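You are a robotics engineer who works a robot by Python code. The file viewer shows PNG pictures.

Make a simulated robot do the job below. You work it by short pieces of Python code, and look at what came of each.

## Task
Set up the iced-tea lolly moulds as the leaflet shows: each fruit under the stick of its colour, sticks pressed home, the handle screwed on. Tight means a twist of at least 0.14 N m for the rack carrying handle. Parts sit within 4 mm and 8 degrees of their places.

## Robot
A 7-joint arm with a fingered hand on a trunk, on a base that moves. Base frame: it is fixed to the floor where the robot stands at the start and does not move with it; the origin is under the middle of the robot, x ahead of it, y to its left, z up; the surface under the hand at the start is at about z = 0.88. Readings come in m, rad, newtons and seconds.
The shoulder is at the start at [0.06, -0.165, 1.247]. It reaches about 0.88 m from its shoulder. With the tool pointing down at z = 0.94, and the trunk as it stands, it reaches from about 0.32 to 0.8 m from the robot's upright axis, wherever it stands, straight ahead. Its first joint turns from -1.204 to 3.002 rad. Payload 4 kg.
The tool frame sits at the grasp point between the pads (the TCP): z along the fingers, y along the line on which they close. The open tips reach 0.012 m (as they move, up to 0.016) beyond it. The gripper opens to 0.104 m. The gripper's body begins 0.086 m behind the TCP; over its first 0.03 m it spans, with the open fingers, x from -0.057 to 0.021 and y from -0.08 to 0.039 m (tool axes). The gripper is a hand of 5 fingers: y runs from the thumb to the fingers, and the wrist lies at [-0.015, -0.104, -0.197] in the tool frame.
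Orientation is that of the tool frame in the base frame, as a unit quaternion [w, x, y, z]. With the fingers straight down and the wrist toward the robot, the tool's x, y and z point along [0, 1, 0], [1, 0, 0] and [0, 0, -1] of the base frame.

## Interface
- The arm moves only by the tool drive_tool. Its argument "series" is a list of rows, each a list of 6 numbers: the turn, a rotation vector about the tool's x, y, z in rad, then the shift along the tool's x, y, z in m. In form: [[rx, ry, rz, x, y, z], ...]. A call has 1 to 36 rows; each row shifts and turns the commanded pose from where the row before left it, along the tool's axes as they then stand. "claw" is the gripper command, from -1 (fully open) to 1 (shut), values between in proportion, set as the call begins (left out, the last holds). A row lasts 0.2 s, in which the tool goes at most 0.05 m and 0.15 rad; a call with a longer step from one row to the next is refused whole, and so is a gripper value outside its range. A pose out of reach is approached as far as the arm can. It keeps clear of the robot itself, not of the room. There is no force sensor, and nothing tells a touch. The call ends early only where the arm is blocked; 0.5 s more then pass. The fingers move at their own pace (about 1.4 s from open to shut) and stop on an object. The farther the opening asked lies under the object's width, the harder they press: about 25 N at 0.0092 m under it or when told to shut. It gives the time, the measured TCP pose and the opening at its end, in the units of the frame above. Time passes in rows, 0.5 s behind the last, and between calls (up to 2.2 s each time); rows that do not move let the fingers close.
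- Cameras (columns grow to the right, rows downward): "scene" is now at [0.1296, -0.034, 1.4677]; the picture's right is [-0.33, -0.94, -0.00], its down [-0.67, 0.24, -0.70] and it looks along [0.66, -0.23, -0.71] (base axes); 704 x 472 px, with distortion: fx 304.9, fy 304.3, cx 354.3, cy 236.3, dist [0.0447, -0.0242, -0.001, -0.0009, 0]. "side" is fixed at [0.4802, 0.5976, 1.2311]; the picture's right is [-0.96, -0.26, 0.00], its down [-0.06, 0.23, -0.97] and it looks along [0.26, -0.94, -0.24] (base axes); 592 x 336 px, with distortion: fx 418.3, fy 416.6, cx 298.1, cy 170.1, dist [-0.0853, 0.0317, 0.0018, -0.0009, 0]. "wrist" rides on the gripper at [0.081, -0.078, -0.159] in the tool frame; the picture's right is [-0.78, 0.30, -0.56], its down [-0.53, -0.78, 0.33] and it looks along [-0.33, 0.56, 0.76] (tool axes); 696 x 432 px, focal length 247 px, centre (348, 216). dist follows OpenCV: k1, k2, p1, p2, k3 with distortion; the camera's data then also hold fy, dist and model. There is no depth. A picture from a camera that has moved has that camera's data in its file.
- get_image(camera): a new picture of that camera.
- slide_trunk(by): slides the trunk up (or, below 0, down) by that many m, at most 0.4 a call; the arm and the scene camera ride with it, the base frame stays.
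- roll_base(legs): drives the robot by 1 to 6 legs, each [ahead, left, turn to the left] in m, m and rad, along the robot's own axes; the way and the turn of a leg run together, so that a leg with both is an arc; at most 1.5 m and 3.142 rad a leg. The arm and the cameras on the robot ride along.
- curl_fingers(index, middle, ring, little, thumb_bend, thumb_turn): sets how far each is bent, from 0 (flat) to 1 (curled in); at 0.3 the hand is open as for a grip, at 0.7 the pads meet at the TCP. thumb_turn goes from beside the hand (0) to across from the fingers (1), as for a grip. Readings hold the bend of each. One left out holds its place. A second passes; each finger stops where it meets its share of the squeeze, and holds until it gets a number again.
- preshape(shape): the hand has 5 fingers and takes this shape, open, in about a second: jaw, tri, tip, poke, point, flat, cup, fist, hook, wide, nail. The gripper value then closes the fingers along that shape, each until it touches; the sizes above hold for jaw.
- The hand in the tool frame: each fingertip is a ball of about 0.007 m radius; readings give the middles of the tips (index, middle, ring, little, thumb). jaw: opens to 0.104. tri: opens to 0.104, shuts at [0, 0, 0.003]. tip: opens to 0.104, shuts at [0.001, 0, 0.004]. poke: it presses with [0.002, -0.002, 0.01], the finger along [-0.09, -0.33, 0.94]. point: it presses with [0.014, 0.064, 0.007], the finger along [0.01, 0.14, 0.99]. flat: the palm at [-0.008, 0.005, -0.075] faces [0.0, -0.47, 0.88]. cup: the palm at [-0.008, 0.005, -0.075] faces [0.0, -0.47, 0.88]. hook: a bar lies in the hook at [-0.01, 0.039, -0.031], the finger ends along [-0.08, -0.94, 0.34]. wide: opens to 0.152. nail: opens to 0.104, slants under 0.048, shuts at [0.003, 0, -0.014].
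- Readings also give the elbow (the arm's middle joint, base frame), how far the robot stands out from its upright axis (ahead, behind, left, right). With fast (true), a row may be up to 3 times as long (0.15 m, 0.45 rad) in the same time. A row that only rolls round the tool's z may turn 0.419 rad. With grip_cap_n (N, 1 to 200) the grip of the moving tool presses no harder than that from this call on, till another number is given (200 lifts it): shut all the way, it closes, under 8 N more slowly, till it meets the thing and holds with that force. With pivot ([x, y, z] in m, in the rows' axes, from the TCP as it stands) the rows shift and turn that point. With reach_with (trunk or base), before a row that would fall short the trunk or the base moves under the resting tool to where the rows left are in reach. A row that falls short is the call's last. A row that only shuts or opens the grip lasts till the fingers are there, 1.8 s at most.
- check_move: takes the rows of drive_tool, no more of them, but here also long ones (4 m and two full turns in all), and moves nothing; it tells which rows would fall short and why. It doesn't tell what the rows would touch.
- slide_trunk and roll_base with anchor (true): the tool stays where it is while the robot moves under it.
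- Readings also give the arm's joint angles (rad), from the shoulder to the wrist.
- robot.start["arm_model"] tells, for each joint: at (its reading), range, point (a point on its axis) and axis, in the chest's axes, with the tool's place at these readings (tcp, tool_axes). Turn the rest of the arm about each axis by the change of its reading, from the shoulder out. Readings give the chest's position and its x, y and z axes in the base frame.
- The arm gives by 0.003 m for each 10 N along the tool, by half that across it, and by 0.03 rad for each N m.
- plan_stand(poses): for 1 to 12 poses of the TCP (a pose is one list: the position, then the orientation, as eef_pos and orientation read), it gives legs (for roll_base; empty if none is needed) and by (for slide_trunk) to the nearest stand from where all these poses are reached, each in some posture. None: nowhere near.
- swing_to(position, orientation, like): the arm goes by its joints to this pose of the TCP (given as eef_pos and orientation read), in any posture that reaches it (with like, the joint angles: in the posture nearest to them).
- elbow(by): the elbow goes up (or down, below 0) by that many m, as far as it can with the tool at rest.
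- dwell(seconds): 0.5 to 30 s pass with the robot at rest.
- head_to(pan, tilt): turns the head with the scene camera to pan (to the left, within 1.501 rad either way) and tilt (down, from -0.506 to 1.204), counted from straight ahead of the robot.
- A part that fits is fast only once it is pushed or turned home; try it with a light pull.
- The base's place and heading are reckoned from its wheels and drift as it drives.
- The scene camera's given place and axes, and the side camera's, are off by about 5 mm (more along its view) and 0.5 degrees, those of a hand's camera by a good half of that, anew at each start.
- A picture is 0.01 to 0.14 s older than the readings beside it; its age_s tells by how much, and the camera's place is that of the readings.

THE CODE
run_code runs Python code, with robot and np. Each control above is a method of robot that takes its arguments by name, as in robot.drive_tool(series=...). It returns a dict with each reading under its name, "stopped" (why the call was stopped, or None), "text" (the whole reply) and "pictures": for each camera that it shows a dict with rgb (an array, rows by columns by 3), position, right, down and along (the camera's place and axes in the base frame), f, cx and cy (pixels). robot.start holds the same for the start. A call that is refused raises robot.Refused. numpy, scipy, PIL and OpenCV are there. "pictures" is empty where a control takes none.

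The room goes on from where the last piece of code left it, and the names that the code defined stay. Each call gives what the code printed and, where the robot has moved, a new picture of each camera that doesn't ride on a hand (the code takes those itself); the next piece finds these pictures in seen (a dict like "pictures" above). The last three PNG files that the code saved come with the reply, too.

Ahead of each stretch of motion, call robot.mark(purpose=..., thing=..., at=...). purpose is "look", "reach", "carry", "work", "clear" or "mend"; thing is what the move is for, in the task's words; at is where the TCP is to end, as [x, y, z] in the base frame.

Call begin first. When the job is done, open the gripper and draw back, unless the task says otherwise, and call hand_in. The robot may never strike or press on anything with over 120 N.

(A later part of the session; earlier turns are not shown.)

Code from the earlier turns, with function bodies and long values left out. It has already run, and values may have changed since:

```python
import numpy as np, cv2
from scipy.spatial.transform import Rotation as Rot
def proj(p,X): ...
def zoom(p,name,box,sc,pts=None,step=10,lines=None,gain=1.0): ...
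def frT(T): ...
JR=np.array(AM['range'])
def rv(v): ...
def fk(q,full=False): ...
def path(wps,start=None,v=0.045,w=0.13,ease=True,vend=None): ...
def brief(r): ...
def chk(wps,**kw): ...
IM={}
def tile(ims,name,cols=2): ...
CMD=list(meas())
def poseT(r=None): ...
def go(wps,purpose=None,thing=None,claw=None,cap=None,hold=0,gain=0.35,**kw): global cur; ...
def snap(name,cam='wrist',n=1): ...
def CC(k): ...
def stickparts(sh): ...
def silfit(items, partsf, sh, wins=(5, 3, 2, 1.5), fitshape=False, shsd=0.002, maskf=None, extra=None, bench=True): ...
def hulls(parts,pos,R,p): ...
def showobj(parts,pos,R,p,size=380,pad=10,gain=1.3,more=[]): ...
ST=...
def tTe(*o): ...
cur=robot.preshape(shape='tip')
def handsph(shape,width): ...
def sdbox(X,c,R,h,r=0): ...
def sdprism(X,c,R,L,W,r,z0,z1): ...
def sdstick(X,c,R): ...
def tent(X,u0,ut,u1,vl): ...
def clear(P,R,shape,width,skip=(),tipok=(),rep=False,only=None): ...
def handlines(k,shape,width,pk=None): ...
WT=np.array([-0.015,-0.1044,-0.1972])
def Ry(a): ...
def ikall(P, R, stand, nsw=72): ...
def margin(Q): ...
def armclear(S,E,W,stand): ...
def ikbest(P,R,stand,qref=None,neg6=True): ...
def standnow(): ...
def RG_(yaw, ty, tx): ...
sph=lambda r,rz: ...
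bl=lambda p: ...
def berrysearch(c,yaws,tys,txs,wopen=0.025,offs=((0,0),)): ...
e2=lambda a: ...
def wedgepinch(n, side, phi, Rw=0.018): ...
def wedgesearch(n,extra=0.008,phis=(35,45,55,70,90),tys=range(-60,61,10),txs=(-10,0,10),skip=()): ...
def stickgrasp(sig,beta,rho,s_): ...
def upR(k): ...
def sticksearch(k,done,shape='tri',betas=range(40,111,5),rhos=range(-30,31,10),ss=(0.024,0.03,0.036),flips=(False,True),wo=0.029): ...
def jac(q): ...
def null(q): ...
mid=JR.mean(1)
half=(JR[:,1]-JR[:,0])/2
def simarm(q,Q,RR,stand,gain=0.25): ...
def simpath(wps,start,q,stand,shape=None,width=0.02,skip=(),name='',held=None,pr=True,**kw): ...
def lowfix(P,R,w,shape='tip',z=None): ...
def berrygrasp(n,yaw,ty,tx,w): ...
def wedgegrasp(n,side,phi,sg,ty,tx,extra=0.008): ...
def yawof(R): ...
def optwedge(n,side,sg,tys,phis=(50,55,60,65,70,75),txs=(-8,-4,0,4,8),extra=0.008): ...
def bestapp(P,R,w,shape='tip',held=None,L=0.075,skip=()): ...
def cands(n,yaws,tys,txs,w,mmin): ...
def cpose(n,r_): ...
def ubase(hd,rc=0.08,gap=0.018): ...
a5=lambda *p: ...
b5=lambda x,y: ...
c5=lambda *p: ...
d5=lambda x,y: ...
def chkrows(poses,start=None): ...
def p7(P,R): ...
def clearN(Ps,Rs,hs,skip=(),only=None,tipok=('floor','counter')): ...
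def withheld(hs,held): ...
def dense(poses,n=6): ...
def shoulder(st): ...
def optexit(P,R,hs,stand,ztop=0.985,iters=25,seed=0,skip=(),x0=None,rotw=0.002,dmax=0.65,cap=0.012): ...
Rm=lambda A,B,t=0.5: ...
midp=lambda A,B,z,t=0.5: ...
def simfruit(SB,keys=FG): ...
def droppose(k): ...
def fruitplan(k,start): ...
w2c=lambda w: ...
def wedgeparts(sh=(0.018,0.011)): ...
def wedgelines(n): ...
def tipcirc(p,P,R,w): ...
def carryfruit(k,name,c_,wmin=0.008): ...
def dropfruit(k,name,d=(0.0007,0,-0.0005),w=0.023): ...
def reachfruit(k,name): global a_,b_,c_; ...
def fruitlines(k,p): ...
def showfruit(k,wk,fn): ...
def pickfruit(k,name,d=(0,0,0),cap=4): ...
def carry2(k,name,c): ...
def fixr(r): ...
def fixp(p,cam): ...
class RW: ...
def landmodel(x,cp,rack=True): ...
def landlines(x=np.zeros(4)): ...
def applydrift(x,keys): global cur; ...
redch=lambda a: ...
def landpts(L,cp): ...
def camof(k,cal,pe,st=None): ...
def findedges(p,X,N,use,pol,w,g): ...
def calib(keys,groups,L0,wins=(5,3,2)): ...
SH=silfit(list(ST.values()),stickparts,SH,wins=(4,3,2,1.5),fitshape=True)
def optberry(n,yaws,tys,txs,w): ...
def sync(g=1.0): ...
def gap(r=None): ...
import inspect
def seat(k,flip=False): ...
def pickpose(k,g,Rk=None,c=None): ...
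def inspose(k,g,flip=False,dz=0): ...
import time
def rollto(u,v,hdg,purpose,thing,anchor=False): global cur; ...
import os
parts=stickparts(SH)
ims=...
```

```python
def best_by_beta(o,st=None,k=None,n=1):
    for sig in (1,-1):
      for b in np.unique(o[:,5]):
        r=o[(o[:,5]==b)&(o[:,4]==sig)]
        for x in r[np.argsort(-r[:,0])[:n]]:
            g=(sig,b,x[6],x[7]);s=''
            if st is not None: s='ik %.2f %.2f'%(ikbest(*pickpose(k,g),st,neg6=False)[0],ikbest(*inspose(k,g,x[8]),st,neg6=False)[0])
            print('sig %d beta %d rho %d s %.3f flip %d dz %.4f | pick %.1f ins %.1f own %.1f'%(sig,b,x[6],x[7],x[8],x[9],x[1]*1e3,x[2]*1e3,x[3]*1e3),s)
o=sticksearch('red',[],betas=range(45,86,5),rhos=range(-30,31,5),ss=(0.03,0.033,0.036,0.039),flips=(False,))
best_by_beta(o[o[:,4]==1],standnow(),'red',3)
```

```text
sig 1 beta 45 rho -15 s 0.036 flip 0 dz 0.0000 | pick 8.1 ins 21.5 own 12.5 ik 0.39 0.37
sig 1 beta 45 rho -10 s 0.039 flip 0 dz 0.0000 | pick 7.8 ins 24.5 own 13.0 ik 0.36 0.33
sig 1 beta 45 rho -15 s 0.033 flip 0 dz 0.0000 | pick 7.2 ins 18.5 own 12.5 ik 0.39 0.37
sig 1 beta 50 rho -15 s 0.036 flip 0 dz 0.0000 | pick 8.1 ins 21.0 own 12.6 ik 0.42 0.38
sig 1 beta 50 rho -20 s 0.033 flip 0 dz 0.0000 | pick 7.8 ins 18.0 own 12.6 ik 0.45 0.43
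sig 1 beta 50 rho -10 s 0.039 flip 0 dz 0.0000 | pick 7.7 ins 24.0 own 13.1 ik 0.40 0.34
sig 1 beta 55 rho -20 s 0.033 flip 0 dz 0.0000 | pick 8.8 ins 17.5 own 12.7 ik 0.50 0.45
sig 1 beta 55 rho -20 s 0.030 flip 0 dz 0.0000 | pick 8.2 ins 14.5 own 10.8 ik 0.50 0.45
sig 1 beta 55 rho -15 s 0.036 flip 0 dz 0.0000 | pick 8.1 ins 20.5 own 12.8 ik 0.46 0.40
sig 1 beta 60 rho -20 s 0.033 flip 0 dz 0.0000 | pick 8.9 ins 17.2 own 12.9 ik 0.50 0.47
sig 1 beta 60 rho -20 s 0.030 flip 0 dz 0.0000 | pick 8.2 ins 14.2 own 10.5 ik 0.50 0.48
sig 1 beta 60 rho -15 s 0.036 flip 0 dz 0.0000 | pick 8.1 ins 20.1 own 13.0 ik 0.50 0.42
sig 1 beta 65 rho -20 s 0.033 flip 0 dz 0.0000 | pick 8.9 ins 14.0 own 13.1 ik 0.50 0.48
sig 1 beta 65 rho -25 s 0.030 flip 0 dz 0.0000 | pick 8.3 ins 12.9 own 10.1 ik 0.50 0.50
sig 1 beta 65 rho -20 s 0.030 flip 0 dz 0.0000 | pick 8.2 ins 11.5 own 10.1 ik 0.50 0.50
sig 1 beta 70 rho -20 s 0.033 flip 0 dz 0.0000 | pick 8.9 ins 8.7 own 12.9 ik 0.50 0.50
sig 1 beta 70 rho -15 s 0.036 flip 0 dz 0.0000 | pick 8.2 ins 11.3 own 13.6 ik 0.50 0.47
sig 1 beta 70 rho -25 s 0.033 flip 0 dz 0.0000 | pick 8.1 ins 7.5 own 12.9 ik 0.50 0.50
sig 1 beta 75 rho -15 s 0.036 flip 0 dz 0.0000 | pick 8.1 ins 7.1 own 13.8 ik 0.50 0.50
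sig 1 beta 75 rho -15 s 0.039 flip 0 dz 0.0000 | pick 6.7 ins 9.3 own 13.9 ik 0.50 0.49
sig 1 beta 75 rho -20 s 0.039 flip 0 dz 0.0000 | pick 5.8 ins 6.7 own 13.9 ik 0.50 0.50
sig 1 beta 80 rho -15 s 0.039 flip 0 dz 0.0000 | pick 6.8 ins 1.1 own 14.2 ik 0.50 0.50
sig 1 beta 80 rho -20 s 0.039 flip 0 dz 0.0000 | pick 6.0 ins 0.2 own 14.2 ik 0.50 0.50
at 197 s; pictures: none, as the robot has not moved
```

```python
for x in o[(o[:,4]==1)&(o[:,5]==65)&(np.abs(o[:,6]+5)<11)]: print(x[6],x[7],(x[1:4]*1e3).round(1))
def sticksph(p,R):
    # spheres of a held stick in the tool frame
    L=[(0,0,z,0.008) for z in(0.012,0.026,0.042)]+[(x,0,0,0.015) for x in(-0.012,0,0.012)]+[(0,0,z,0.005) for z in(-0.02,-0.03,-0.04,-0.046)]
    L=np.array(L);return np.c_[(L[:,:3]-p)@R,L[:,3]]
g=(1,65,-12,0.036);P,R=pickpose('red',g);print(P,R,yawof(R));print(clear(P,R,'tri',0.03,rep=True,skip=['s_red']))
Pi,Ri=inspose('red',g);print(Pi,Ri,yawof(Ri),np.degrees(Rot.from_matrix(Ri@R.T).as_rotvec()))
print(poseT())
```

```text
-15.0 0.03 [ 6.5 10.2 10.1]
-15.0 0.033 [ 7.2 12.9 13.1]
-15.0 0.036 [ 8.2 15.5 13.3]
-15.0 0.039 [ 6.5 18.1 13.5]
-10.0 0.03 [ 4.7  8.6 10.1]
-10.0 0.033 [ 5.6 11.4 13.1]
-10.0 0.036 [ 6.6 14.1 13.2]
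-10.0 0.039 [ 7.4 16.7 13.5]
-5.0 0.03 [ 3.   7.  10.1]
-5.0 0.033 [ 4.   9.9 13.1]
-5.0 0.036 [ 5.2 12.5 13.2]
-5.0 0.039 [ 6.4 15.1 13.4]
0.0 0.03 [ 1.3  5.8 10.1]
0.0 0.033 [ 2.4  8.4 13.1]
0.0 0.036 [ 3.7 11.1 13.2]
0.0 0.039 [ 5.1 13.9 13.4]
5.0 0.03 [-0.4  5.1 10.1]
5.0 0.033 [ 0.9  7.8 13.1]
5.0 0.036 [ 2.4 10.6 13.2]
5.0 0.039 [ 3.9 13.4 13.4]
[0.6223 0.0787 0.9108] [[-0.6027  0.7979  0.0098]
 [ 0.7432  0.5657 -0.3573]
 [-0.2906 -0.2081 -0.9339]] 35.3
{'floor': np.float64(6.2), 'rim': np.float64(7.5), 'counter': np.float64(10.3), 's_orange': np.float64(17.9), 'packet': np.float64(73.7)}
[ 0.5443 -0.0703  1.0137] [[ 0.4136  0.2053  0.887 ]
 [ 0.0868 -0.9787  0.1861]
 [ 0.9063  0.     -0.4226]] -78.2 [ 86.013  -46.2608 -98.4042]
(array([ 0.4641, -0.1541,  0.9902]), array([[-0.3431,  0.9393,  0.0001],
       [ 0.9393,  0.3431,  0.0005],
       [ 0.0004,  0.0002, -1.    ]]))
at 197 s; pictures: none, as the robot has not moved
```

```python
g=(1,65,-10,0.037);P,R=pickpose('red',g);Pi,Ri=inspose('red',g);held=sticksph(*stickgrasp(*g));P0,Ra=poseT()
H=P-R[:,2]*0.055
a_=[(P0+[0,0,0.03],Ra,0.03),(np.array([0.55,-0.02,1.035]),Rm(Ra,R,0.6)),(H+[-0.005,-0.003,0.025],R),(H,R,0.03)]
b_=[(P-R[:,2]*0.02,R,0.012),(P,R,0.008)]
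S=standnow()
st,q,_=simpath(a_,poseT(),cur['joint angles'],S,'tip',0.025,name='reach');print(clear(H,R,'tri',0.104,rep=True))
st,q,_=simpath(b_,st,q,S,'tri',0.03,name='down',skip=['s_red'])
Hi=Pi+[0,0,0.062]
c_=[(P+[0,0,0.025],R,0.012),(P+[-0.005,-0.005,0.085],Rm(R,Ri,0.08),0.03),(np.array([0.59,0.02,1.07]),Rm(R,Ri,0.5)),(Hi+[0.005,0.012,0.012],Rm(R,Ri,0.93)),(Hi,Ri,0.02)]
st,q,o_=simpath(c_,st,q,S,'tri',0.018,name='carry',skip=['s_red','floor','counter'],held=held);print(o_[:,[0,1,2,3,4,5,6,8,9,10]].round(2))
st,q,o_=simpath([(Pi,Ri,0.01)],st,q,S,'tri',0.018,name='ins',skip=['s_red'])
chk(a_+b_+c_)
```

```text
reach      rows 12 ikerr 0.0mm jm 0.19 arm 0.210 body 0.130 dq 0.14 q [-0.23  2.24 -0.68  2.07  0.36 -0.11  1.25] E [0.37 0.05 1.44] {'cups': 7.9, 'rack': 39.5, 's_red': 39.9}
{'s_orange': np.float64(43.9), 'floor': np.float64(52.3), 'counter': np.float64(56.4), 'rim': np.float64(56.5), 's_red': np.float64(61.7)}
down       rows 7 ikerr 0.0mm jm 0.35 arm 0.162 body 0.151 dq 0.08 q [-0.18  2.01 -0.71  1.97  0.68 -0.19  0.77] E [0.36 0.01 1.38] {'rim': 7.3, 'floor': 16.4, 's_orange': 18.8}
carry      rows 23 ikerr 0.0mm jm 0.04 arm 0.164 body 0.113 dq 0.33 q [ 1.54  2.53 -1.94  2.21 -0.08 -0.5   2.92] E [0.04 0.02 1.25] {'rim': -0.4, 'cups': 10.2, 's_orange': 24.3}
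[[-0.16  2.01 -0.72  1.97  0.73 -0.19  0.71  0.54  0.16  0.17]
 [-0.14  2.05 -0.73  1.99  0.8  -0.18  0.66  0.52  0.17  0.17]
 [-0.09  2.09 -0.76  2.01  0.87 -0.15  0.64  0.47  0.19  0.16]
 [-0.01  2.18 -0.84  2.04  0.96 -0.08  0.66  0.39  0.21  0.15]
 [ 0.07  2.23 -0.9   2.06  1.01 -0.03  0.69  0.33  0.23  0.15]
 [ 0.19  2.24 -0.99  2.07  1.04 -0.01  0.73  0.33  0.23  0.15]
 [ 0.31  2.24 -1.07  2.09  1.05 -0.    0.77  0.32  0.23  0.15]
 [ 0.44  2.25 -1.16  2.09  1.07 -0.    0.81  0.32  0.23  0.15]
 [ 0.58  2.26 -1.25  2.1   1.09 -0.01  0.85  0.31  0.23  0.15]
 [ 0.73  2.26 -1.35  2.11  1.1  -0.04  0.88  0.3   0.22  0.14]
 [ 0.89  2.28 -1.44  2.12  1.1  -0.07  0.92  0.29  0.22  0.14]
 [ 1.05  2.3  -1.53  2.13  1.08 -0.12  0.98  0.27  0.22  0.14]
 [ 1.2   2.33 -1.62  2.13  1.03 -0.17  1.06  0.24  0.21  0.14]
 [ 1.33  2.36 -1.68  2.14  0.97 -0.21  1.16  0.2   0.21  0.13]
 [ 1.43  2.4  -1.73  2.15  0.89 -0.24  1.29  0.16  0.21  0.13]
 [ 1.5   2.44 -1.77  2.16  0.79 -0.27  1.44  0.12  0.2   0.12]
 [ 1.55  2.48 -1.8   2.17  0.68 -0.29  1.62  0.09  0.2   0.12]
 [ 1.56  2.5  -1.82  2.18  0.51 -0.3   1.87  0.06  0.2   0.12]
 [ 1.54  2.52 -1.84  2.19  0.29 -0.32  2.2   0.05  0.2   0.11]
 [ 1.49  2.52 -1.85  2.2   0.07 -0.35  2.54  0.04  0.2   0.11]
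 [ 1.48  2.53 -1.87  2.21 -0.02 -0.41  2.74  0.04  0.2   0.11]
 [ 1.51  2.53 -1.91  2.21 -0.07 -0.47  2.88  0.04  0.2   0.11]
 [ 1.54  2.53 -1.94  2.21 -0.08 -0.5   2.92  0.04  0.19  0.11]]
ins        rows 8 ikerr 0.0mm jm 0.02 arm 0.147 body 0.113 dq 0.04 q [ 1.71  2.52 -2.16  2.12 -0.31 -0.49  2.98] E [0.05 0.02 1.2 ] {'cups': 15.0, 'rack': 43.1, 'counter': 105.1}
every row is in reach
fingertips at the last pose, as now bent (base frame): [[0.464, -0.311, 1.074], [0.418, -0.276, 1.089], [0.407, -0.267, 1.078], [0.397, -0.264, 1.069], [0.473, -0.272, 1.075]]
at 197 s; pictures: scene, side
```

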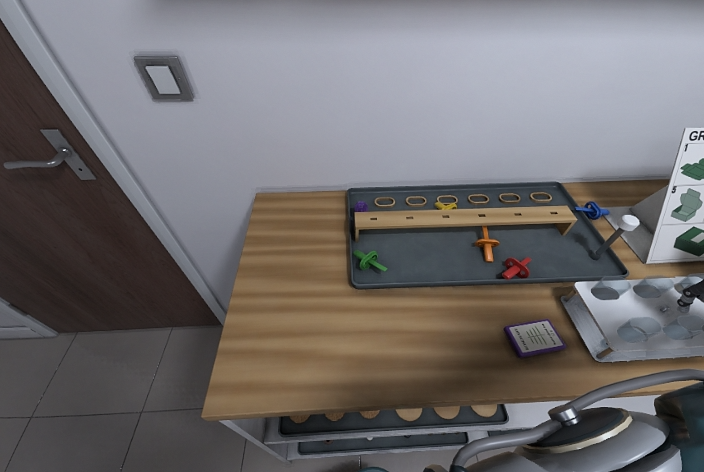

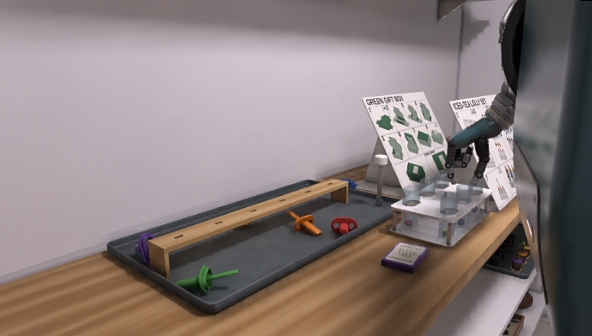

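```python
def postures(P,R,stand,n=24):
    d,Q,E=ikall(P,R,stand,n);Sh=shoulder(stand);a,b=armclear(Sh,E,P+R@WT,stand);m=margin(Q)
    for i in np.argsort(E[:,2]):
        if m[i]>0 and a[i]>0 and b[i]>0: print(Q[i].round(2),'m %.2f arm %.3f body %.3f'%(m[i],a[i],b[i]),E[i].round(2))
print('ins');postures(Pi,Ri,S,36);print('pick');postures(P,R,S,24)
```

```text
2.12  2.66  0.55  0.14] m 0.13 arm 0.147 body 0.123 [0.07 0.   1.24]
[ 1.73  0.67  2.15  2.12 -0.27 -1.71 -1.03] m 0.30 arm 0.126 body 0.163 [0.54 0.16 1.28]
[ 1.38  2.36 -2.12  2.12  2.54  0.64  0.37] m 0.21 arm 0.148 body 0.133 [ 0.09 -0.01  1.28]
[ 1.38  2.36 -2.12  2.12 -0.6  -0.64 -2.77] m 0.21 arm 0.148 body 0.133 [ 0.09 -0.01  1.28]
[ 1.9   0.75  2.13  2.12 -0.37 -1.66 -1.18] m 0.35 arm 0.128 body 0.165 [0.53 0.13 1.32]
[1.9  0.75 2.13 2.12 2.77 1.66 1.96] m 0.09 arm 0.128 body 0.165 [0.53 0.13 1.32]
[ 1.19  2.28 -2.08  2.12  2.46  0.73  0.57] m 0.28 arm 0.148 body 0.142 [ 0.13 -0.02  1.32]
[ 1.19  2.28 -2.08  2.12 -0.68 -0.73 -2.57] m 0.28 arm 0.148 body 0.142 [ 0.13 -0.02  1.32]
[2.08 0.83 2.1  2.12 2.69 1.59 1.82] m 0.17 arm 0.131 body 0.165 [0.5  0.1  1.35]
[ 2.08  0.83  2.1   2.12 -0.45 -1.59 -1.33] m 0.39 arm 0.131 body 0.165 [0.5  0.1  1.35]
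[-1.06  2.31 -1.04  2.12 -0.45 -1.59 -1.33] m 0.09 arm 0.131 body 0.165 [0.5  0.1  1.35]
[-1.06  2.31 -1.04  2.12  2.69  1.59  1.82] m 0.09 arm 0.131 body 0.165 [0.5  0.1  1.35]
[ 0.98  2.22 -2.01  2.12 -0.72 -0.83 -2.4 ] m 0.35 arm 0.147 body 0.150 [ 0.16 -0.02  1.35]
[ 0.98  2.22 -2.01  2.12  2.42  0.83  0.74] m 0.35 arm 0.147 body 0.150 [ 0.16 -0.02  1.35]
[2.28 0.9  2.04 2.12 2.61 1.52 1.68] m 0.25 arm 0.134 body 0.165 [0.47 0.08 1.37]
[ 2.28  0.9   2.04  2.12 -0.53 -1.52 -1.46] m 0.39 arm 0.134 body 0.165 [0.47 0.08 1.37]
[-0.86  2.24 -1.1   2.12  2.61  1.52  1.68] m 0.25 arm 0.134 body 0.165 [0.47 0.08 1.37]
[-0.86  2.24 -1.1   2.12 -0.53 -1.52 -1.46] m 0.29 arm 0.134 body 0.165 [0.47 0.08 1.37]
[ 0.74  2.16 -1.91  2.12 -0.74 -0.94 -2.25] m 0.39 arm 0.146 body 0.156 [ 0.21 -0.02  1.37]
[ 0.74  2.16 -1.91  2.12  2.4   0.94  0.89] m 0.39 arm 0.146 body 0.156 [ 0.21 -0.02  1.37]
[-0.64  2.18 -1.19  2.12  2.55  1.44  1.55] m 0.32 arm 0.137 body 0.164 [0.43 0.05 1.39]
[ 2.5   0.96  1.95  2.12 -0.6  -1.44 -1.6 ] m 0.39 arm 0.137 body 0.164 [0.43 0.05 1.39]
[2.5  0.96 1.95 2.12 2.55 1.44 1.55] m 0.32 arm 0.137 body 0.164 [0.43 0.05 1.39]
[-0.64  2.18 -1.19  2.12 -0.6  -1.44 -1.6 ] m 0.39 arm 0.137 body 0.164 [0.43 0.05 1.39]
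[ 0.48  2.12 -1.77  2.12  2.4   1.04  1.03] m 0.39 arm 0.145 body 0.160 [ 0.25 -0.01  1.39]
[ 0.48  2.12 -1.77  2.12 -0.74 -1.04 -2.11] m 0.39 arm 0.145 body 0.160 [ 0.25 -0.01  1.39]
[ 2.76  1.01  1.83  2.12 -0.65 -1.35 -1.73] m 0.21 arm 0.139 body 0.163 [0.39 0.03 1.4 ]
[-0.38  2.13 -1.32  2.12  2.49  1.35  1.42] m 0.37 arm 0.139 body 0.163 [0.39 0.03 1.4 ]
[-0.38  2.13 -1.32  2.12 -0.65 -1.35 -1.73] m 0.39 arm 0.139 body 0.163 [0.39 0.03 1.4 ]
[2.76 1.01 1.83 2.12 2.49 1.35 1.42] m 0.21 arm 0.139 body 0.163 [0.39 0.03 1.4 ]
[ 0.19  2.1  -1.62  2.12  2.42  1.15  1.16] m 0.39 arm 0.143 body 0.162 [ 0.3 -0.   1.4]
[ 0.19  2.1  -1.62  2.12 -0.72 -1.15 -1.98] m 0.39 arm 0.143 body 0.162 [ 0.3 -0.   1.4]
[-0.1   2.11 -1.46  2.12 -0.69 -1.25 -1.85] m 0.39 arm 0.141 body 0.162 [0.34 0.01 1.4 ]
[-0.1   2.11 -1.46  2.12  2.45  1.25  1.29] m 0.39 arm 0.141 body 0.162 [0.34 0.01 1.4 ]
pick
[ 0.22  0.2   0.94  1.97  0.33 -1.85 -1.24] m 0.15 arm 0.002 body 0.046 [0.34 0.24 0.93]
[ 0.22  0.2   0.94  1.97 -2.81  1.85  1.9 ] m 0.05 arm 0.002 body 0.046 [0.34 0.24 0.93]
[ 0.05  0.34  0.83  1.97  0.52 -1.76 -1.03] m 0.25 arm 0.032 body 0.062 [0.3  0.19 0.93]
[ 0.05  0.34  0.83  1.97 -2.62  1.76  2.11] m 0.24 arm 0.032 body 0.062 [0.3  0.19 0.93]
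[-0.11  0.49  0.74  1.97 -2.46  1.63  2.3 ] m 0.37 arm 0.063 body 0.086 [0.27 0.13 0.96]
[-0.11  0.49  0.74  1.97  0.68 -1.63 -0.84] m 0.37 arm 0.063 body 0.086 [0.27 0.13 0.96]
[ 0.59 -0.    1.21  1.97 -0.09 -1.91 -1.71] m 0.10 arm 0.027 body 0.049 [0.43 0.34 0.97]
[-0.28  0.65  0.67  1.97 -2.33  1.48  2.46] m 0.53 arm 0.098 body 0.111 [0.25 0.08 0.99]
[ 2.87  2.49 -2.47  1.97 -2.33  1.48  2.46] m 0.07 arm 0.098 body 0.111 [0.25 0.08 0.99]
[ 2.87  2.49 -2.47  1.97  0.81 -1.48 -0.68] m 0.07 arm 0.098 body 0.111 [0.25 0.08 0.99]
[-0.28  0.65  0.67  1.97  0.81 -1.48 -0.68] m 0.53 arm 0.098 body 0.111 [0.25 0.08 0.99]
[ 0.8  -0.06  1.37  1.97 -0.29 -1.87 -1.94] m 0.14 arm 0.070 body 0.064 [0.47 0.37 1.01]
[ 0.8  -0.06  1.37  1.97  2.85  1.87  1.2 ] m 0.01 arm 0.070 body 0.064 [0.47 0.37 1.01]
[-0.45  0.82  0.64  1.97 -2.22  1.31  2.61] m 0.39 arm 0.107 body 0.135 [0.23 0.03 1.04]
[-0.45  0.82  0.64  1.97  0.92 -1.31 -0.53] m 0.54 arm 0.107 body 0.135 [0.23 0.03 1.04]
[ 2.69  2.32 -2.51  1.97  0.92 -1.31 -0.53] m 0.06 arm 0.107 body 0.135 [0.23 0.03 1.04]
[ 2.69  2.32 -2.51  1.97 -2.22  1.31  2.61] m 0.06 arm 0.107 body 0.135 [0.23 0.03 1.04]
[ 1.01 -0.08  1.54  1.97  2.66  1.78  0.99] m 0.20 arm 0.124 body 0.082 [0.51 0.39 1.07]
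[ 1.01 -0.08  1.54  1.97 -0.48 -1.78 -2.15] m 0.23 arm 0.124 body 0.082 [0.51 0.39 1.07]
[ 2.49  2.15 -2.5   1.97  1.01 -1.13 -0.4 ] m 0.07 arm 0.117 body 0.154 [ 0.23 -0.01  1.1 ]
[-0.65  0.99  0.64  1.97  1.01 -1.13 -0.4 ] m 0.50 arm 0.117 body 0.154 [ 0.23 -0.01  1.1 ]
[-0.65  0.99  0.64  1.97 -2.13  1.13  2.74] m 0.26 arm 0.117 body 0.154 [ 0.23 -0.01  1.1 ]
[ 2.49  2.15 -2.5   1.97 -2.13  1.13  2.74] m 0.07 arm 0.117 body 0.154 [ 0.23 -0.01  1.1 ]
[ 1.22 -0.07  1.71  1.97  2.49  1.66  0.8 ] m 0.33 arm 0.167 body 0.098 [0.54 0.4  1.13]
[ 1.22 -0.07  1.71  1.97 -0.65 -1.66 -2.34] m 0.33 arm 0.167 body 0.098 [0.54 0.4  1.13]
[ 2.21  1.99 -2.4   1.97  1.08 -0.93 -0.27] m 0.16 arm 0.132 body 0.169 [ 0.24 -0.03  1.16]
[ 2.21  1.99 -2.4   1.97 -2.06  0.93  2.88] m 0.13 arm 0.132 body 0.169 [ 0.24 -0.03  1.16]
[-0.94  1.15  0.74  1.97 -2.06  0.93  2.88] m 0.13 arm 0.132 body 0.169 [ 0.24 -0.03  1.16]
[-0.94  1.15  0.74  1.97  1.08 -0.93 -0.27] m 0.22 arm 0.132 body 0.169 [ 0.24 -0.03  1.16]
[ 1.43 -0.03  1.88  1.97  2.35  1.51  0.63] m 0.38 arm 0.171 body 0.111 [0.56 0.39 1.19]
[ 1.43 -0.03  1.88  1.97 -0.79 -1.51 -2.51] m 0.38 arm 0.171 body 0.111 [0.56 0.39 1.19]
[ 1.72  1.85 -2.1   1.97  1.12 -0.73 -0.13] m 0.47 arm 0.147 body 0.178 [ 0.26 -0.04  1.23]
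[ 1.62  0.05  2.03  1.97 -0.9  -1.35 -2.66] m 0.34 arm 0.158 body 0.120 [0.57 0.36 1.26]
[1.62 0.05 2.03 1.97 2.24 1.35 0.48] m 0.45 arm 0.158 body 0.120 [0.57 0.36 1.26]
[ 0.88  1.81 -1.44  1.97  1.12 -0.53  0.04] m 0.54 arm 0.153 body 0.180 [ 0.29 -0.04  1.29]
[1.81 0.16 2.16 1.97 2.15 1.16 0.34] m 0.40 arm 0.137 body 0.126 [0.57 0.33 1.32]
[ 1.81  0.16  2.16  1.97 -0.99 -1.16 -2.8 ] m 0.20 arm 0.137 body 0.126 [0.57 0.33 1.32]
[ 0.16  1.89 -0.9   1.97 -2.12  0.33 -2.85] m 0.15 arm 0.158 body 0.176 [ 0.33 -0.02  1.34]
[ 0.16  1.89 -0.9   1.97  1.02 -0.33  0.29] m 0.54 arm 0.158 body 0.176 [ 0.33 -0.02  1.34]
[ 1.98  0.29  2.28  1.97 -1.07 -0.97 -2.93] m 0.07 arm 0.142 body 0.129 [0.56 0.28 1.37]
[1.98 0.29 2.28 1.97 2.07 0.97 0.21] m 0.29 arm 0.142 body 0.129 [0.56 0.28 1.37]
[ 2.91  1.1   2.45  1.97 -2.63  0.17 -2.18] m 0.06 arm 0.163 body 0.167 [0.37 0.02 1.39]
[ 2.91  1.1   2.45  1.97  0.51 -0.17  0.96] m 0.06 arm 0.163 body 0.167 [0.37 0.02 1.39]
[-0.23  2.05 -0.69  1.97  0.51 -0.17  0.96] m 0.52 arm 0.163 body 0.167 [0.37 0.02 1.39]
[-0.23  2.05 -0.69  1.97 -2.63  0.17 -2.18] m 0.23 arm 0.163 body 0.167 [0.37 0.02 1.39]
[2.15 0.43 2.37 1.97 2.03 0.77 0.08] m 0.19 arm 0.166 body 0.133 [0.53 0.23 1.4 ]
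[ 2.67  0.93  2.51  1.97 -0.69 -0.19  2.31] m 0.06 arm 0.167 body 0.157 [0.42 0.06 1.41]
[-0.48  2.21 -0.63  1.97  2.45  0.19 -0.83] m 0.35 arm 0.167 body 0.157 [0.42 0.06 1.41]
[-0.48  2.21 -0.63  1.97 -0.69 -0.19  2.31] m 0.35 arm 0.167 body 0.157 [0.42 0.06 1.41]
[ 2.67  0.93  2.51  1.97  2.45  0.19 -0.83] m 0.06 arm 0.167 body 0.157 [0.42 0.06 1.41]
[-0.83  2.55 -0.69  1.97  2.01  0.57 -0.08] m 0.02 arm 0.174 body 0.139 [0.5  0.17 1.42]
[ 2.31  0.59  2.45  1.97  2.01  0.57 -0.08] m 0.12 arm 0.174 body 0.139 [0.5  0.17 1.42]
[-0.67  2.38 -0.65  1.97 -1.06 -0.37  2.83] m 0.17 arm 0.171 body 0.147 [0.46 0.11 1.43]
[ 2.48  0.76  2.5   1.97  2.08  0.37 -0.31] m 0.07 arm 0.171 body 0.147 [0.46 0.11 1.43]
[ 2.48  0.76  2.5   1.97 -1.06 -0.37  2.83] m 0.07 arm 0.171 body 0.147 [0.46 0.11 1.43]
[-0.67  2.38 -0.65  1.97  2.08  0.37 -0.31] m 0.18 arm 0.171 body 0.147 [0.46 0.11 1.43]
at 197 s; pictures: none, as the robot has not moved
```

```python
def simarm2(q,Q,RR,stand,gain=0.0,W=np.ones(7),lim=0,qn=None,gq=0,damp=1e-5,rw=0.3):
    Cq=rv([0,0,stand[2]]);c0=np.array([stand[0],stand[1],stand[3]]);q=np.array(q,float);out=[]
    for P,R in zip(Q,RR):
        Pl=Cq.T@(P-c0);Rl=Cq.T@R
        for it in range(8):
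            p,r,pts,axs=fk(q,True);J=np.vstack([np.cross(axs,p-pts).T,axs.T*rw]);e=np.r_[Pl-p,rw*Rot.from_matrix(Rl@r.T).as_rotvec()]
            z=(q-mid)/half;Wi=np.diag(W*(np.clip(1.02-z**6,0.02,1) if lim else 1));Jp=Wi@J.T@np.linalg.inv(J@Wi@J.T+damp*np.eye(6));dq=Jp@e
            if it<2: dq+=(np.eye(7)-Jp@J)@(-gain*(z/half)*(1+3*z**4)+(gq*(qn-q) if gq else 0))
            dq*=min(1,0.3/np.abs(dq).max());q=np.clip(q+dq,JR[:,0]+0.02,JR[:,1]-0.02)
            if it>=3 and np.linalg.norm(e)<2e-4: break
        p,r,pts,axs=fk(q,True);X=pts@Cq.T+c0;a,b=armclear(X[1],X[3:4],X[5],stand)
        out.append(np.r_[q,np.linalg.norm(Pl-p)+0.2*Rot.from_matrix(Rl@r.T).magnitude(),margin(q[None])[0],a[0],b[0],X[3]])
    return np.array(out)
def seg_(n0,n1,mids=()):
    rows,Q,RR=path([(m,Rm(IM[n0]['pose'][1],IM[n1]['pose'][1],t)) for m,t in mids]+[IM[n1]['pose']],start=IM[n0]['pose']);return IM[n0]['r']['joint angles'],Q,RR,np.array(IM[n1]['r']['joint angles'])
TS=[seg_('Wgblue','Wf2blue',[([0.665,0.13,0.97],0),([0.639,0.093,1.035],0),([0.546,-0.038,1.05],0),([0.463,-0.154,1.0155],0)]),
 seg_('Wf3lime','Wablue',[([0.464,-0.071,1.02],0),([0.567,0.033,1.04],0.5),([0.662,0.128,0.99],1)]),
 seg_('Wclime','Wf2lime',[([0.668,-0.0485,1.035],0.15),([0.5595,-0.0595,1.05],0.65),([0.463,-0.069,1.0155],1)]),
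 seg_('Wglime','Wclime',[([0.707,-0.035,0.9084],0),([0.70,-0.044,0.934],0)]),
 seg_('Walime','Wblime',[([0.70,-0.044,0.934],0),([0.707,-0.035,0.9084],0)]),
 seg_('Wf3black','Walime',[([0.466,-0.237,1.02],0),([0.585,-0.141,1.04],0.5),([0.704,-0.045,1.0],1)]),
 seg_('Wx2','Wf2black',[([0.51,-0.215,1.05],0.7),([0.4625,-0.238,1.018],1)])]
for kw in (dict(gain=0.25,lim=1),dict(),dict(lim=1),dict(gain=0.1),dict(gain=0.25),dict(W=np.array([1,1,1,1,4,4,4.])),dict(W=np.array([4,4,4,4,1,1,1.]))):
    print(kw,[np.abs(simarm2(q0,Q,RR,S,**kw)[-1,:7]-q1).max().round(2) for q0,Q,RR,q1 in TS])
```

```text
{'gain': 0.25, 'lim': 1} [np.float64(0.42), np.float64(0.35), np.float64(0.14), np.float64(0.17), np.float64(0.19), np.float64(0.38), np.float64(0.05)]
{} [np.float64(0.04), np.float64(0.03), np.float64(0.04), np.float64(0.05), np.float64(0.57), np.float64(0.04), np.float64(0.04)]
{'lim': 1} [np.float64(0.04), np.float64(0.03), np.float64(0.05), np.float64(0.25), np.float64(0.21), np.float64(0.03), np.float64(0.03)]
{'gain': 0.1} [np.float64(0.21), np.float64(0.18), np.float64(0.04), np.float64(0.05), np.float64(0.48), np.float64(0.17), np.float64(0.03)]
{'gain': 0.25} [np.float64(0.35), np.float64(0.28), np.float64(0.12), np.float64(0.12), np.float64(0.36), np.float64(0.36), np.float64(0.05)]
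{'W': array([1., 1., 1., 1., 4., 4., 4.])} [np.float64(0.17), np.float64(0.4), np.float64(0.25), np.float64(0.34), np.float64(0.1), np.float64(0.24), np.float64(0.29)]
{'W': array([4., 4., 4., 4., 1., 1., 1.])} [np.float64(0.07), np.float64(0.12), np.float64(0.08), np.float64(0.13), np.float64(0.75), np.float64(0.16), np.float64(0.18)]
at 197 s; pictures: none, as the robot has not moved
```

```python
simarm=simarm2
st,q,_=simpath(a_,poseT(),cur['joint angles'],S,'tip',0.025,name='reach')
st,qp,_=simpath(b_,st,q,S,'tri',0.03,name='down',skip=['s_red']);stp=st
st,q,o_=simpath(c_,stp,qp,S,'tri',0.018,name='carry',skip=['s_red','floor','counter'],held=held);print(o_[::2,[0,1,2,3,4,5,6,8,9,10]].round(2))
st,q,o_=simpath([(Pi,Ri,0.01)],st,q,S,'tri',0.018,name='ins',skip=['s_red'])
for ax in range(3):
  for s_ in(-0.35,0.35):
    w=np.zeros(3);w[ax]=s_;c2=[c_[0],c_[1],(c_[2][0],rv(w)@c_[2][1]),c_[3],c_[4]]
    st,q,o_=simpath(c2+[(Pi,Ri,0.01)],stp,qp,S,name='%d %.2f'%(ax,s_))
```

```text
reach      rows 12 ikerr 0.0mm jm 0.14 arm 0.209 body 0.124 dq 0.14 q [-0.19  2.21 -0.69  2.07  0.64 -0.13  0.95] E [0.37 0.05 1.44] {'cups': 7.9, 'rack': 39.5, 's_red': 39.9}
down       rows 7 ikerr 0.0mm jm 0.38 arm 0.163 body 0.153 dq 0.04 q [-0.22  2.03 -0.69  1.97  0.56 -0.17  0.9 ] E [0.37 0.02 1.38] {'rim': 7.3, 'floor': 16.4, 's_orange': 18.8}
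carry      rows 23 ikerr 78.6mm jm 0.02 arm 0.165 body 0.109 dq 0.17 q [ 1.91  2.55 -1.94  2.22  0.38 -0.56  2.19] E [0.05 0.03 1.15] {'rim': -0.4, 'cups': 10.2, 's_orange': 24.3}
[[-0.21  2.04 -0.7   1.97  0.57 -0.17  0.9   0.52  0.17  0.17]
 [-0.16  2.13 -0.74  2.01  0.6  -0.12  0.94  0.44  0.19  0.16]
 [ 0.06  2.24 -0.9   2.06  0.68 -0.02  1.03  0.33  0.23  0.15]
 [ 0.31  2.24 -1.07  2.09  0.74 -0.    1.09  0.32  0.23  0.15]
 [ 0.57  2.26 -1.25  2.1   0.79 -0.01  1.15  0.31  0.23  0.15]
 [ 0.84  2.28 -1.43  2.12  0.84 -0.05  1.2   0.28  0.22  0.14]
 [ 1.13  2.33 -1.59  2.13  0.85 -0.13  1.27  0.24  0.21  0.14]
 [ 1.4   2.4  -1.73  2.15  0.83 -0.22  1.36  0.17  0.21  0.13]
 [ 1.62  2.49 -1.81  2.17  0.79 -0.33  1.47  0.07  0.2   0.12]
 [ 1.8   2.55 -1.85  2.19  0.72 -0.44  1.62  0.02  0.19  0.11]
 [ 1.9   2.55 -1.88  2.22  0.58 -0.53  1.88  0.02  0.19  0.11]
 [ 1.91  2.55 -1.94  2.22  0.38 -0.56  2.19  0.02  0.18  0.11]]
ins        rows 8 ikerr 65.1mm jm 0.02 arm 0.141 body 0.109 dq 0.10 q [ 1.82  2.55 -2.15  2.13 -0.15 -0.47  2.74] E [0.05 0.03 1.17] {'cups': 15.0, 'rack': 43.1, 'counter': 105.1}
0 -0.35    rows 29 ikerr 68.0mm jm 0.02 arm 0.140 body 0.109 dq 0.21 q [ 1.83  2.55 -2.15  2.13 -0.13 -0.47  2.71] E [0.05 0.03 1.17] {}
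0 0.35     rows 29 ikerr 0.0mm jm 0.16 arm 0.147 body 0.127 dq 0.27 q [ 0.96  2.21 -2.01  2.12  2.41  0.84  0.76] E [ 0.17 -0.02  1.35] {}
1 -0.35    rows 30 ikerr 83.7mm jm 0.02 arm 0.139 body 0.109 dq 0.21 q [ 1.83  2.55 -2.15  2.13 -0.12 -0.46  2.7 ] E [0.05 0.03 1.17] {}
1 0.35     rows 30 ikerr 79.4mm jm 0.02 arm 0.140 body 0.109 dq 0.32 q [ 1.83  2.55 -2.15  2.13 -0.12 -0.46  2.7 ] E [0.05 0.03 1.17] {}
2 -0.35    rows 29 ikerr 55.3mm jm 0.02 arm 0.140 body 0.109 dq 0.16 q [ 1.82  2.55 -2.15  2.13 -0.14 -0.47  2.73] E [0.05 0.03 1.17] {}
2 0.35     rows 29 ikerr 0.0mm jm 0.15 arm 0.148 body 0.126 dq 0.27 q [ 1.05  2.23 -2.04  2.12  2.43  0.8   0.69] E [ 0.15 -0.02  1.34] {}
at 197 s; pictures: none, as the robot has not moved
```

```python
def steer(wps,idx,start,q,stand,n=40,seed=0,sd=0.3,shape=None,width=0.018,held=None,skip=(),mcap=0.33):
    rng=np.random.default_rng(seed)
    def mk(x):
        w=list(wps)
        for i,v in zip(idx,x.reshape(-1,3)): w[i]=(wps[i][0],rv(v)@wps[i][1],*wps[i][2:])
        return w
    def cost(x):
        rows,Q,RR=path(mk(x),start=start);o=simarm(q,Q,RR,stand);dq=np.abs(np.diff(np.vstack([q,o[:,:7]]),axis=0))
        c=-min(o[:,8].min(),mcap)-0.5*min(o[-1,8],0.45)+o[:,7].max()*20+0.01*len(Q)+0.04*np.linalg.norm(x)+max(0,dq.max()-0.2)+5*max(0,0.05-o[:,9:11].min())
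        if shape:
            hs=withheld(handsph(shape,width),held);m=clearN(Q,RR,hs,skip=skip)[3:-3];c+=20*max(0,0.012-m.min())
        return c
    mu=np.zeros(3*len(idx));best=(cost(mu),mu);s=sd
    for it in range(3):
        X=best[1]+s*rng.standard_normal((n//3,len(mu)))
        for x in X:
            c=cost(x)
            if c<best[0]: best=(c,x)
        s*=0.6
    print('steer',best[1].round(2),round(best[0],3));return mk(best[1])
t0=time.time()
c2=steer(c_+[(Pi,Ri,0.01)],[2],stp,qp,S,n=75)[:-1];print(time.time()-t0)
st,q,o_=simpath(c2,stp,qp,S,'tri',0.018,name='carry',skip=['s_red','floor','counter'],held=held);print(o_[::2,[0,1,2,3,4,5,6,8,9,10]].round(2))
st,q,o_=simpath([(Pi,Ri,0.01)],st,q,S,'tri',0.018,name='ins',skip=['s_red'])
```

```text
steer [0.36 0.04 0.33] -0.076
13.082032203674316
carry      rows 24 ikerr 0.0mm jm 0.20 arm 0.165 body 0.132 dq 0.19 q [ 0.58  2.32 -1.72  2.21  2.44  0.85  0.96] E [0.2  0.01 1.43] {'rim': -0.4, 'cups': 10.2, 's_orange': 24.3}
[[-0.21  2.04 -0.7   1.98  0.57 -0.17  0.9   0.52  0.17  0.17]
 [-0.15  2.13 -0.75  2.01  0.61 -0.11  0.94  0.43  0.19  0.16]
 [ 0.04  2.25 -0.9   2.05  0.69  0.03  1.04  0.31  0.23  0.14]
 [ 0.07  2.31 -1.02  1.97  0.78  0.3   1.15  0.26  0.23  0.14]
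 [ 0.11  2.31 -1.13  1.89  0.84  0.54  1.28  0.26  0.22  0.14]
 [ 0.15  2.27 -1.25  1.81  0.9   0.74  1.41  0.29  0.21  0.14]
 [ 0.2   2.22 -1.36  1.73  0.97  0.91  1.53  0.35  0.19  0.15]
 [ 0.32  2.25 -1.49  1.84  1.17  0.84  1.47  0.31  0.19  0.15]
 [ 0.44  2.3  -1.6   1.95  1.43  0.75  1.35  0.27  0.2   0.14]
 [ 0.54  2.34 -1.67  2.06  1.75  0.7   1.17  0.22  0.2   0.14]
 [ 0.56  2.36 -1.69  2.16  2.13  0.74  0.99  0.2   0.21  0.13]
 [ 0.56  2.34 -1.7   2.21  2.4   0.83  0.95  0.22  0.2   0.14]]
ins        rows 8 ikerr 0.0mm jm 0.26 arm 0.146 body 0.139 dq 0.03 q [ 0.61  2.13 -1.85  2.12  2.4   0.99  0.96] E [ 0.23 -0.02  1.38] {'cups': 15.0, 'rack': 43.1, 'counter': 105.1}
at 197 s; pictures: none, as the robot has not moved
```

```python
k='red'
go(a_,'reach','red stick')
cur=robot.preshape(shape='tri');brief(cur);snap('Wared')
def fitstick(k,names,pos=None,R=None,fn='b.png',upd=True,**kw):
    it=[(ST[k][0] if pos is None else pos).copy(),(ST[k][1] if R is None else R).copy(),ST[k][2],[CC(n) for n in names]];p0,R0_=it[0].copy(),it[1].copy()
    silfit([it],stickparts,SH,**kw)
    print('d mm',((it[0]-p0)*1000).round(1),'deg',np.degrees(Rot.from_matrix(it[1]@R0_.T).as_rotvec()).round(1),'pos',it[0],'h',it[1][:,2].round(3),'x',it[1][:,0].round(3))
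    if fn: tile([showobj(stickparts(SH),it[0],it[1],p,size=500) for p in it[3]],fn)
    if upd: ST[k][0],ST[k][1]=it[0],it[1]
    return it[0],it[1]
fitstick('red',['Wared','Wablue','Wbblue','Walime','Sx2'],upd=False)
```

```text
t 199.4 P [0.6214 0.0983 0.9613] w 0.0233 stop None q [-0.187, 2.224, -0.679, 2.084, 0.66, -0.141, 0.937] elb [0.366 0.045 1.436]
  err mm [ 1.3  0.8 -1.7] deg [0.16 0.25 0.09] rows 12  eef-cam [ 0.7 -1.4  0.7]
t 200.3 P [0.6213 0.1004 0.9609] w 0.091 stop None q [-0.185, 2.222, -0.681, 2.086, 0.658, -0.143, 0.937] elb [0.369 0.044 1.438]
n [27, 102, 116, 208, 53] med 0.38
d mm [-1.4 -0.2  0.9] deg [-1.9  3.4  0.6] pos [0.6407 0.0475 0.9038] h [-0.551  0.823  0.136] x [ 0.823  0.563 -0.07 ]
at 200 s; pictures: scene, side, b.png
```

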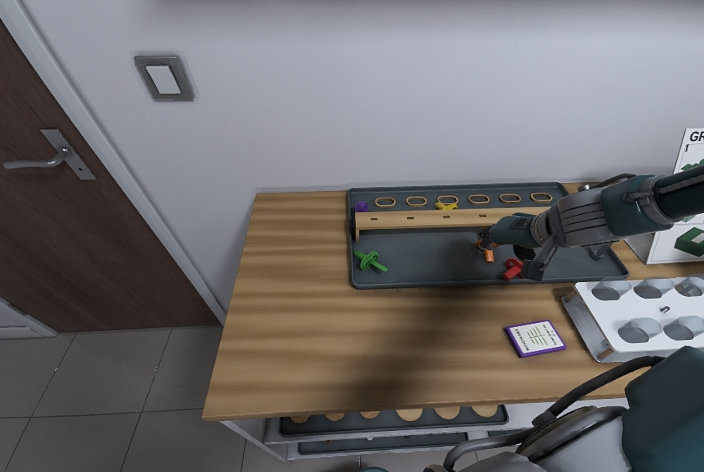

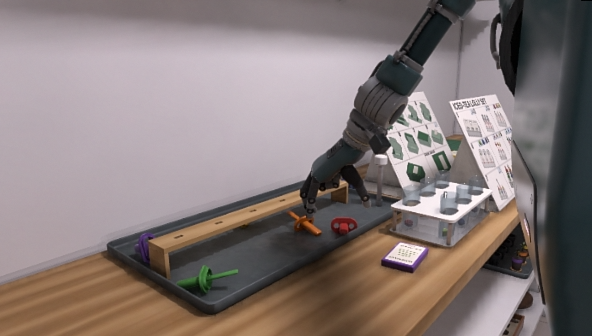

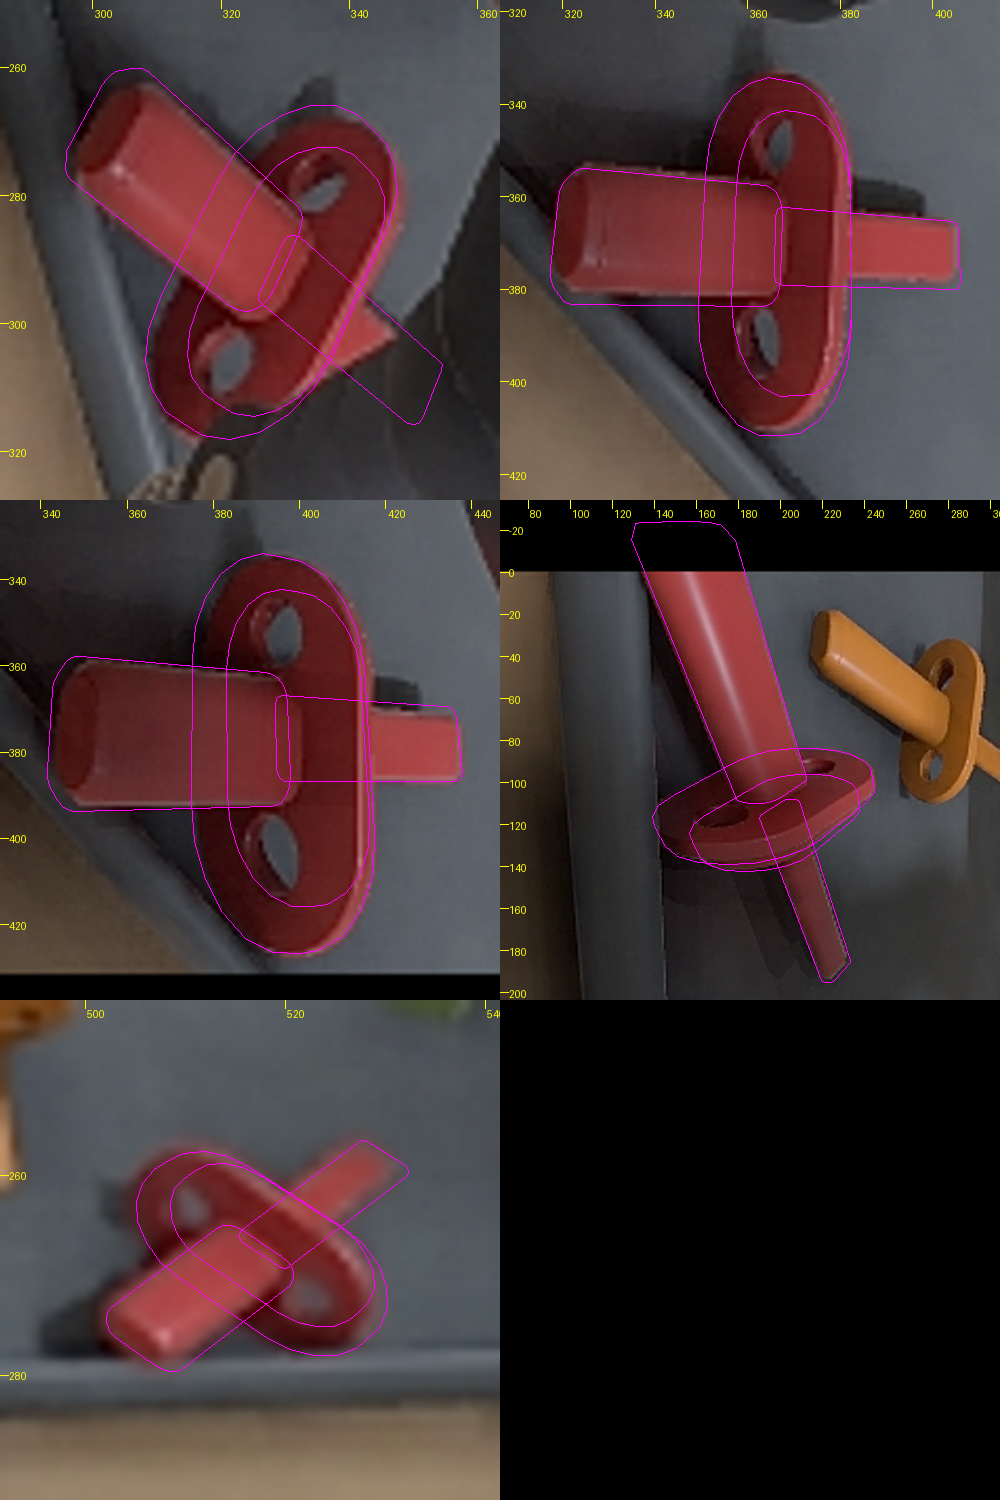

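```python
def sphmask(p,uv,grow=2.0):
    if p['cam']!='wrist': return np.ones(len(uv),bool)
    r=p['r'];t=np.array(r['fingertips']);w=t[0,1]-t[4,1]-0.0145;Sx,tag=handsph(r['shape'] if r['shape'] in('tri','tip') else 'tri',w);Sx=Sx[tag<3].copy();Sx[:,1]+=(t[0,1]+t[4,1])/2*np.clip(1+Sx[:,2]/0.08,0,1)
    P,R=p['pose'];X=frT(Sx[:,:3]@R.T+P);dep=(X-p['position'])@p['along'];ok=dep>0.03;c=proj(p,X[ok]);rad=Sx[ok,3]/dep[ok]*p['f']*1.05+grow
    return (np.linalg.norm(uv[:,None]-c[None],axis=2)>rad).all(1)
def fit1(k,name,sz=0.0007,sr=(0.02,0.02,0.04),**kw):
    p0,R0_=ST[k][0].copy(),ST[k][1].copy()
    ex=lambda P,R:np.r_[(P[2]-p0[2])/sz,Rot.from_matrix(R@R0_.T).as_rotvec()/np.array(sr)]*2
    return fitstick(k,name if isinstance(name,list) else [name],extra=ex,maskf=sphmask,**kw)
CMD[0],CMD[1]=[x.copy() for x in IM['Wared']['pose']]
fit1('red','Wared')
P,R=pickpose('red',g);print(P,clear(P,R,'tri',0.03,rep=True,skip=['s_red']))
```

```text
n [68] med 0.22
d mm [-0.  -3.4  0. ] deg [-0.   0.1  0. ] pos [0.6421 0.0444 0.9029] h [-0.551  0.824  0.131] x [ 0.831  0.556 -0.003]
[0.6216 0.0761 0.911 ] {'floor': np.float64(7.1), 'rim': np.float64(7.3), 'counter': np.float64(11.2), 's_orange': np.float64(19.7), 'packet': np.float64(72.1)}
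at 200 s; pictures: b.png
```

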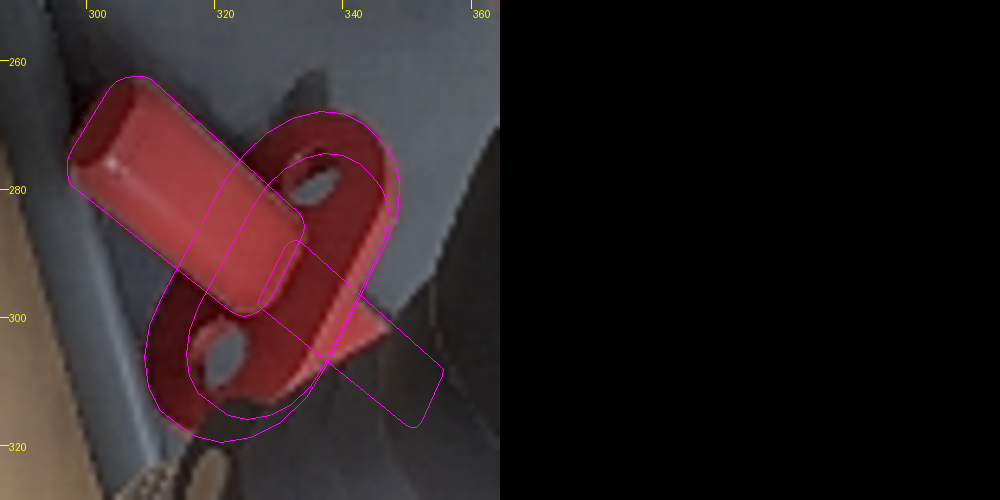

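```python
b_=[(P-R[:,2]*0.025,R,0.008),(P,R,0.009)]
go(b_,'reach','red stick',claw=w2c(0.029));snap('Wbred')
def relstick(k,name,pos=None,R=None,fn='b.png',sd=(0.002,0.04),**kw):
    # fit the stick in one wrist picture; return its pose in the tool frame
    p0=(ST[k][0] if pos is None else pos).copy();R0_=(ST[k][1] if R is None else R).copy()
    ex=lambda P,R:np.r_[(P-p0)/sd[0],Rot.from_matrix(R@R0_.T).as_rotvec()/sd[1]]
    a,b=fitstick(k,[name],pos=p0,R=R0_,fn=fn,upd=False,extra=ex,maskf=sphmask,**kw);Pt,Rt=IM[name]['pose'];return Rt.T@(a-Pt),Rt.T@b
def ingrasp(c,Rs,tp=(0,0,0.0035)):
    t=Rs.T@(np.array(tp)-c);print('  tips centre in stick frame mm',(t*1000).round(1),' beta %.1f'%np.degrees(np.arccos(-Rs[2,2])),' h.y %.1f'%np.degrees(np.arcsin(Rs[1,2])),' rho %.1f'%np.degrees(np.arctan(-Rs[1,1]/Rs[1,0])))
c_s,R_s=relstick('red','Wbred',R=upR('red'));ingrasp(c_s,R_s)
zoom(CC('Wbred'),'a.png',(260,190,420,350),5.5,gain=1.4)
```

```text
t 203.2 P [0.6213 0.0759 0.9116] w 0.0282 stop None q [-0.188, 2.046, -0.714, 1.99, 0.574, -0.182, 0.881] elb [0.363 0.013 1.384]
  err mm [-0.8 -0.1  0.2] deg [-0.16 -0.03  0.01] rows 8  eef-cam [ 1.1 -0.2  0.7]
n [39] med 0.28
d mm [ 0.1  1.5 -1.5] deg [-1.9 -0.2 -0.7] pos [0.6422 0.046  0.9014] h [-0.541  0.835  0.101] x [-0.838 -0.545  0.018]
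  tips centre in stick frame mm [ 2.   2.8 36.1]  beta 66.5  h.y 1.1  rho -9.3
at 203 s; pictures: scene, side, b.png, a.png
```

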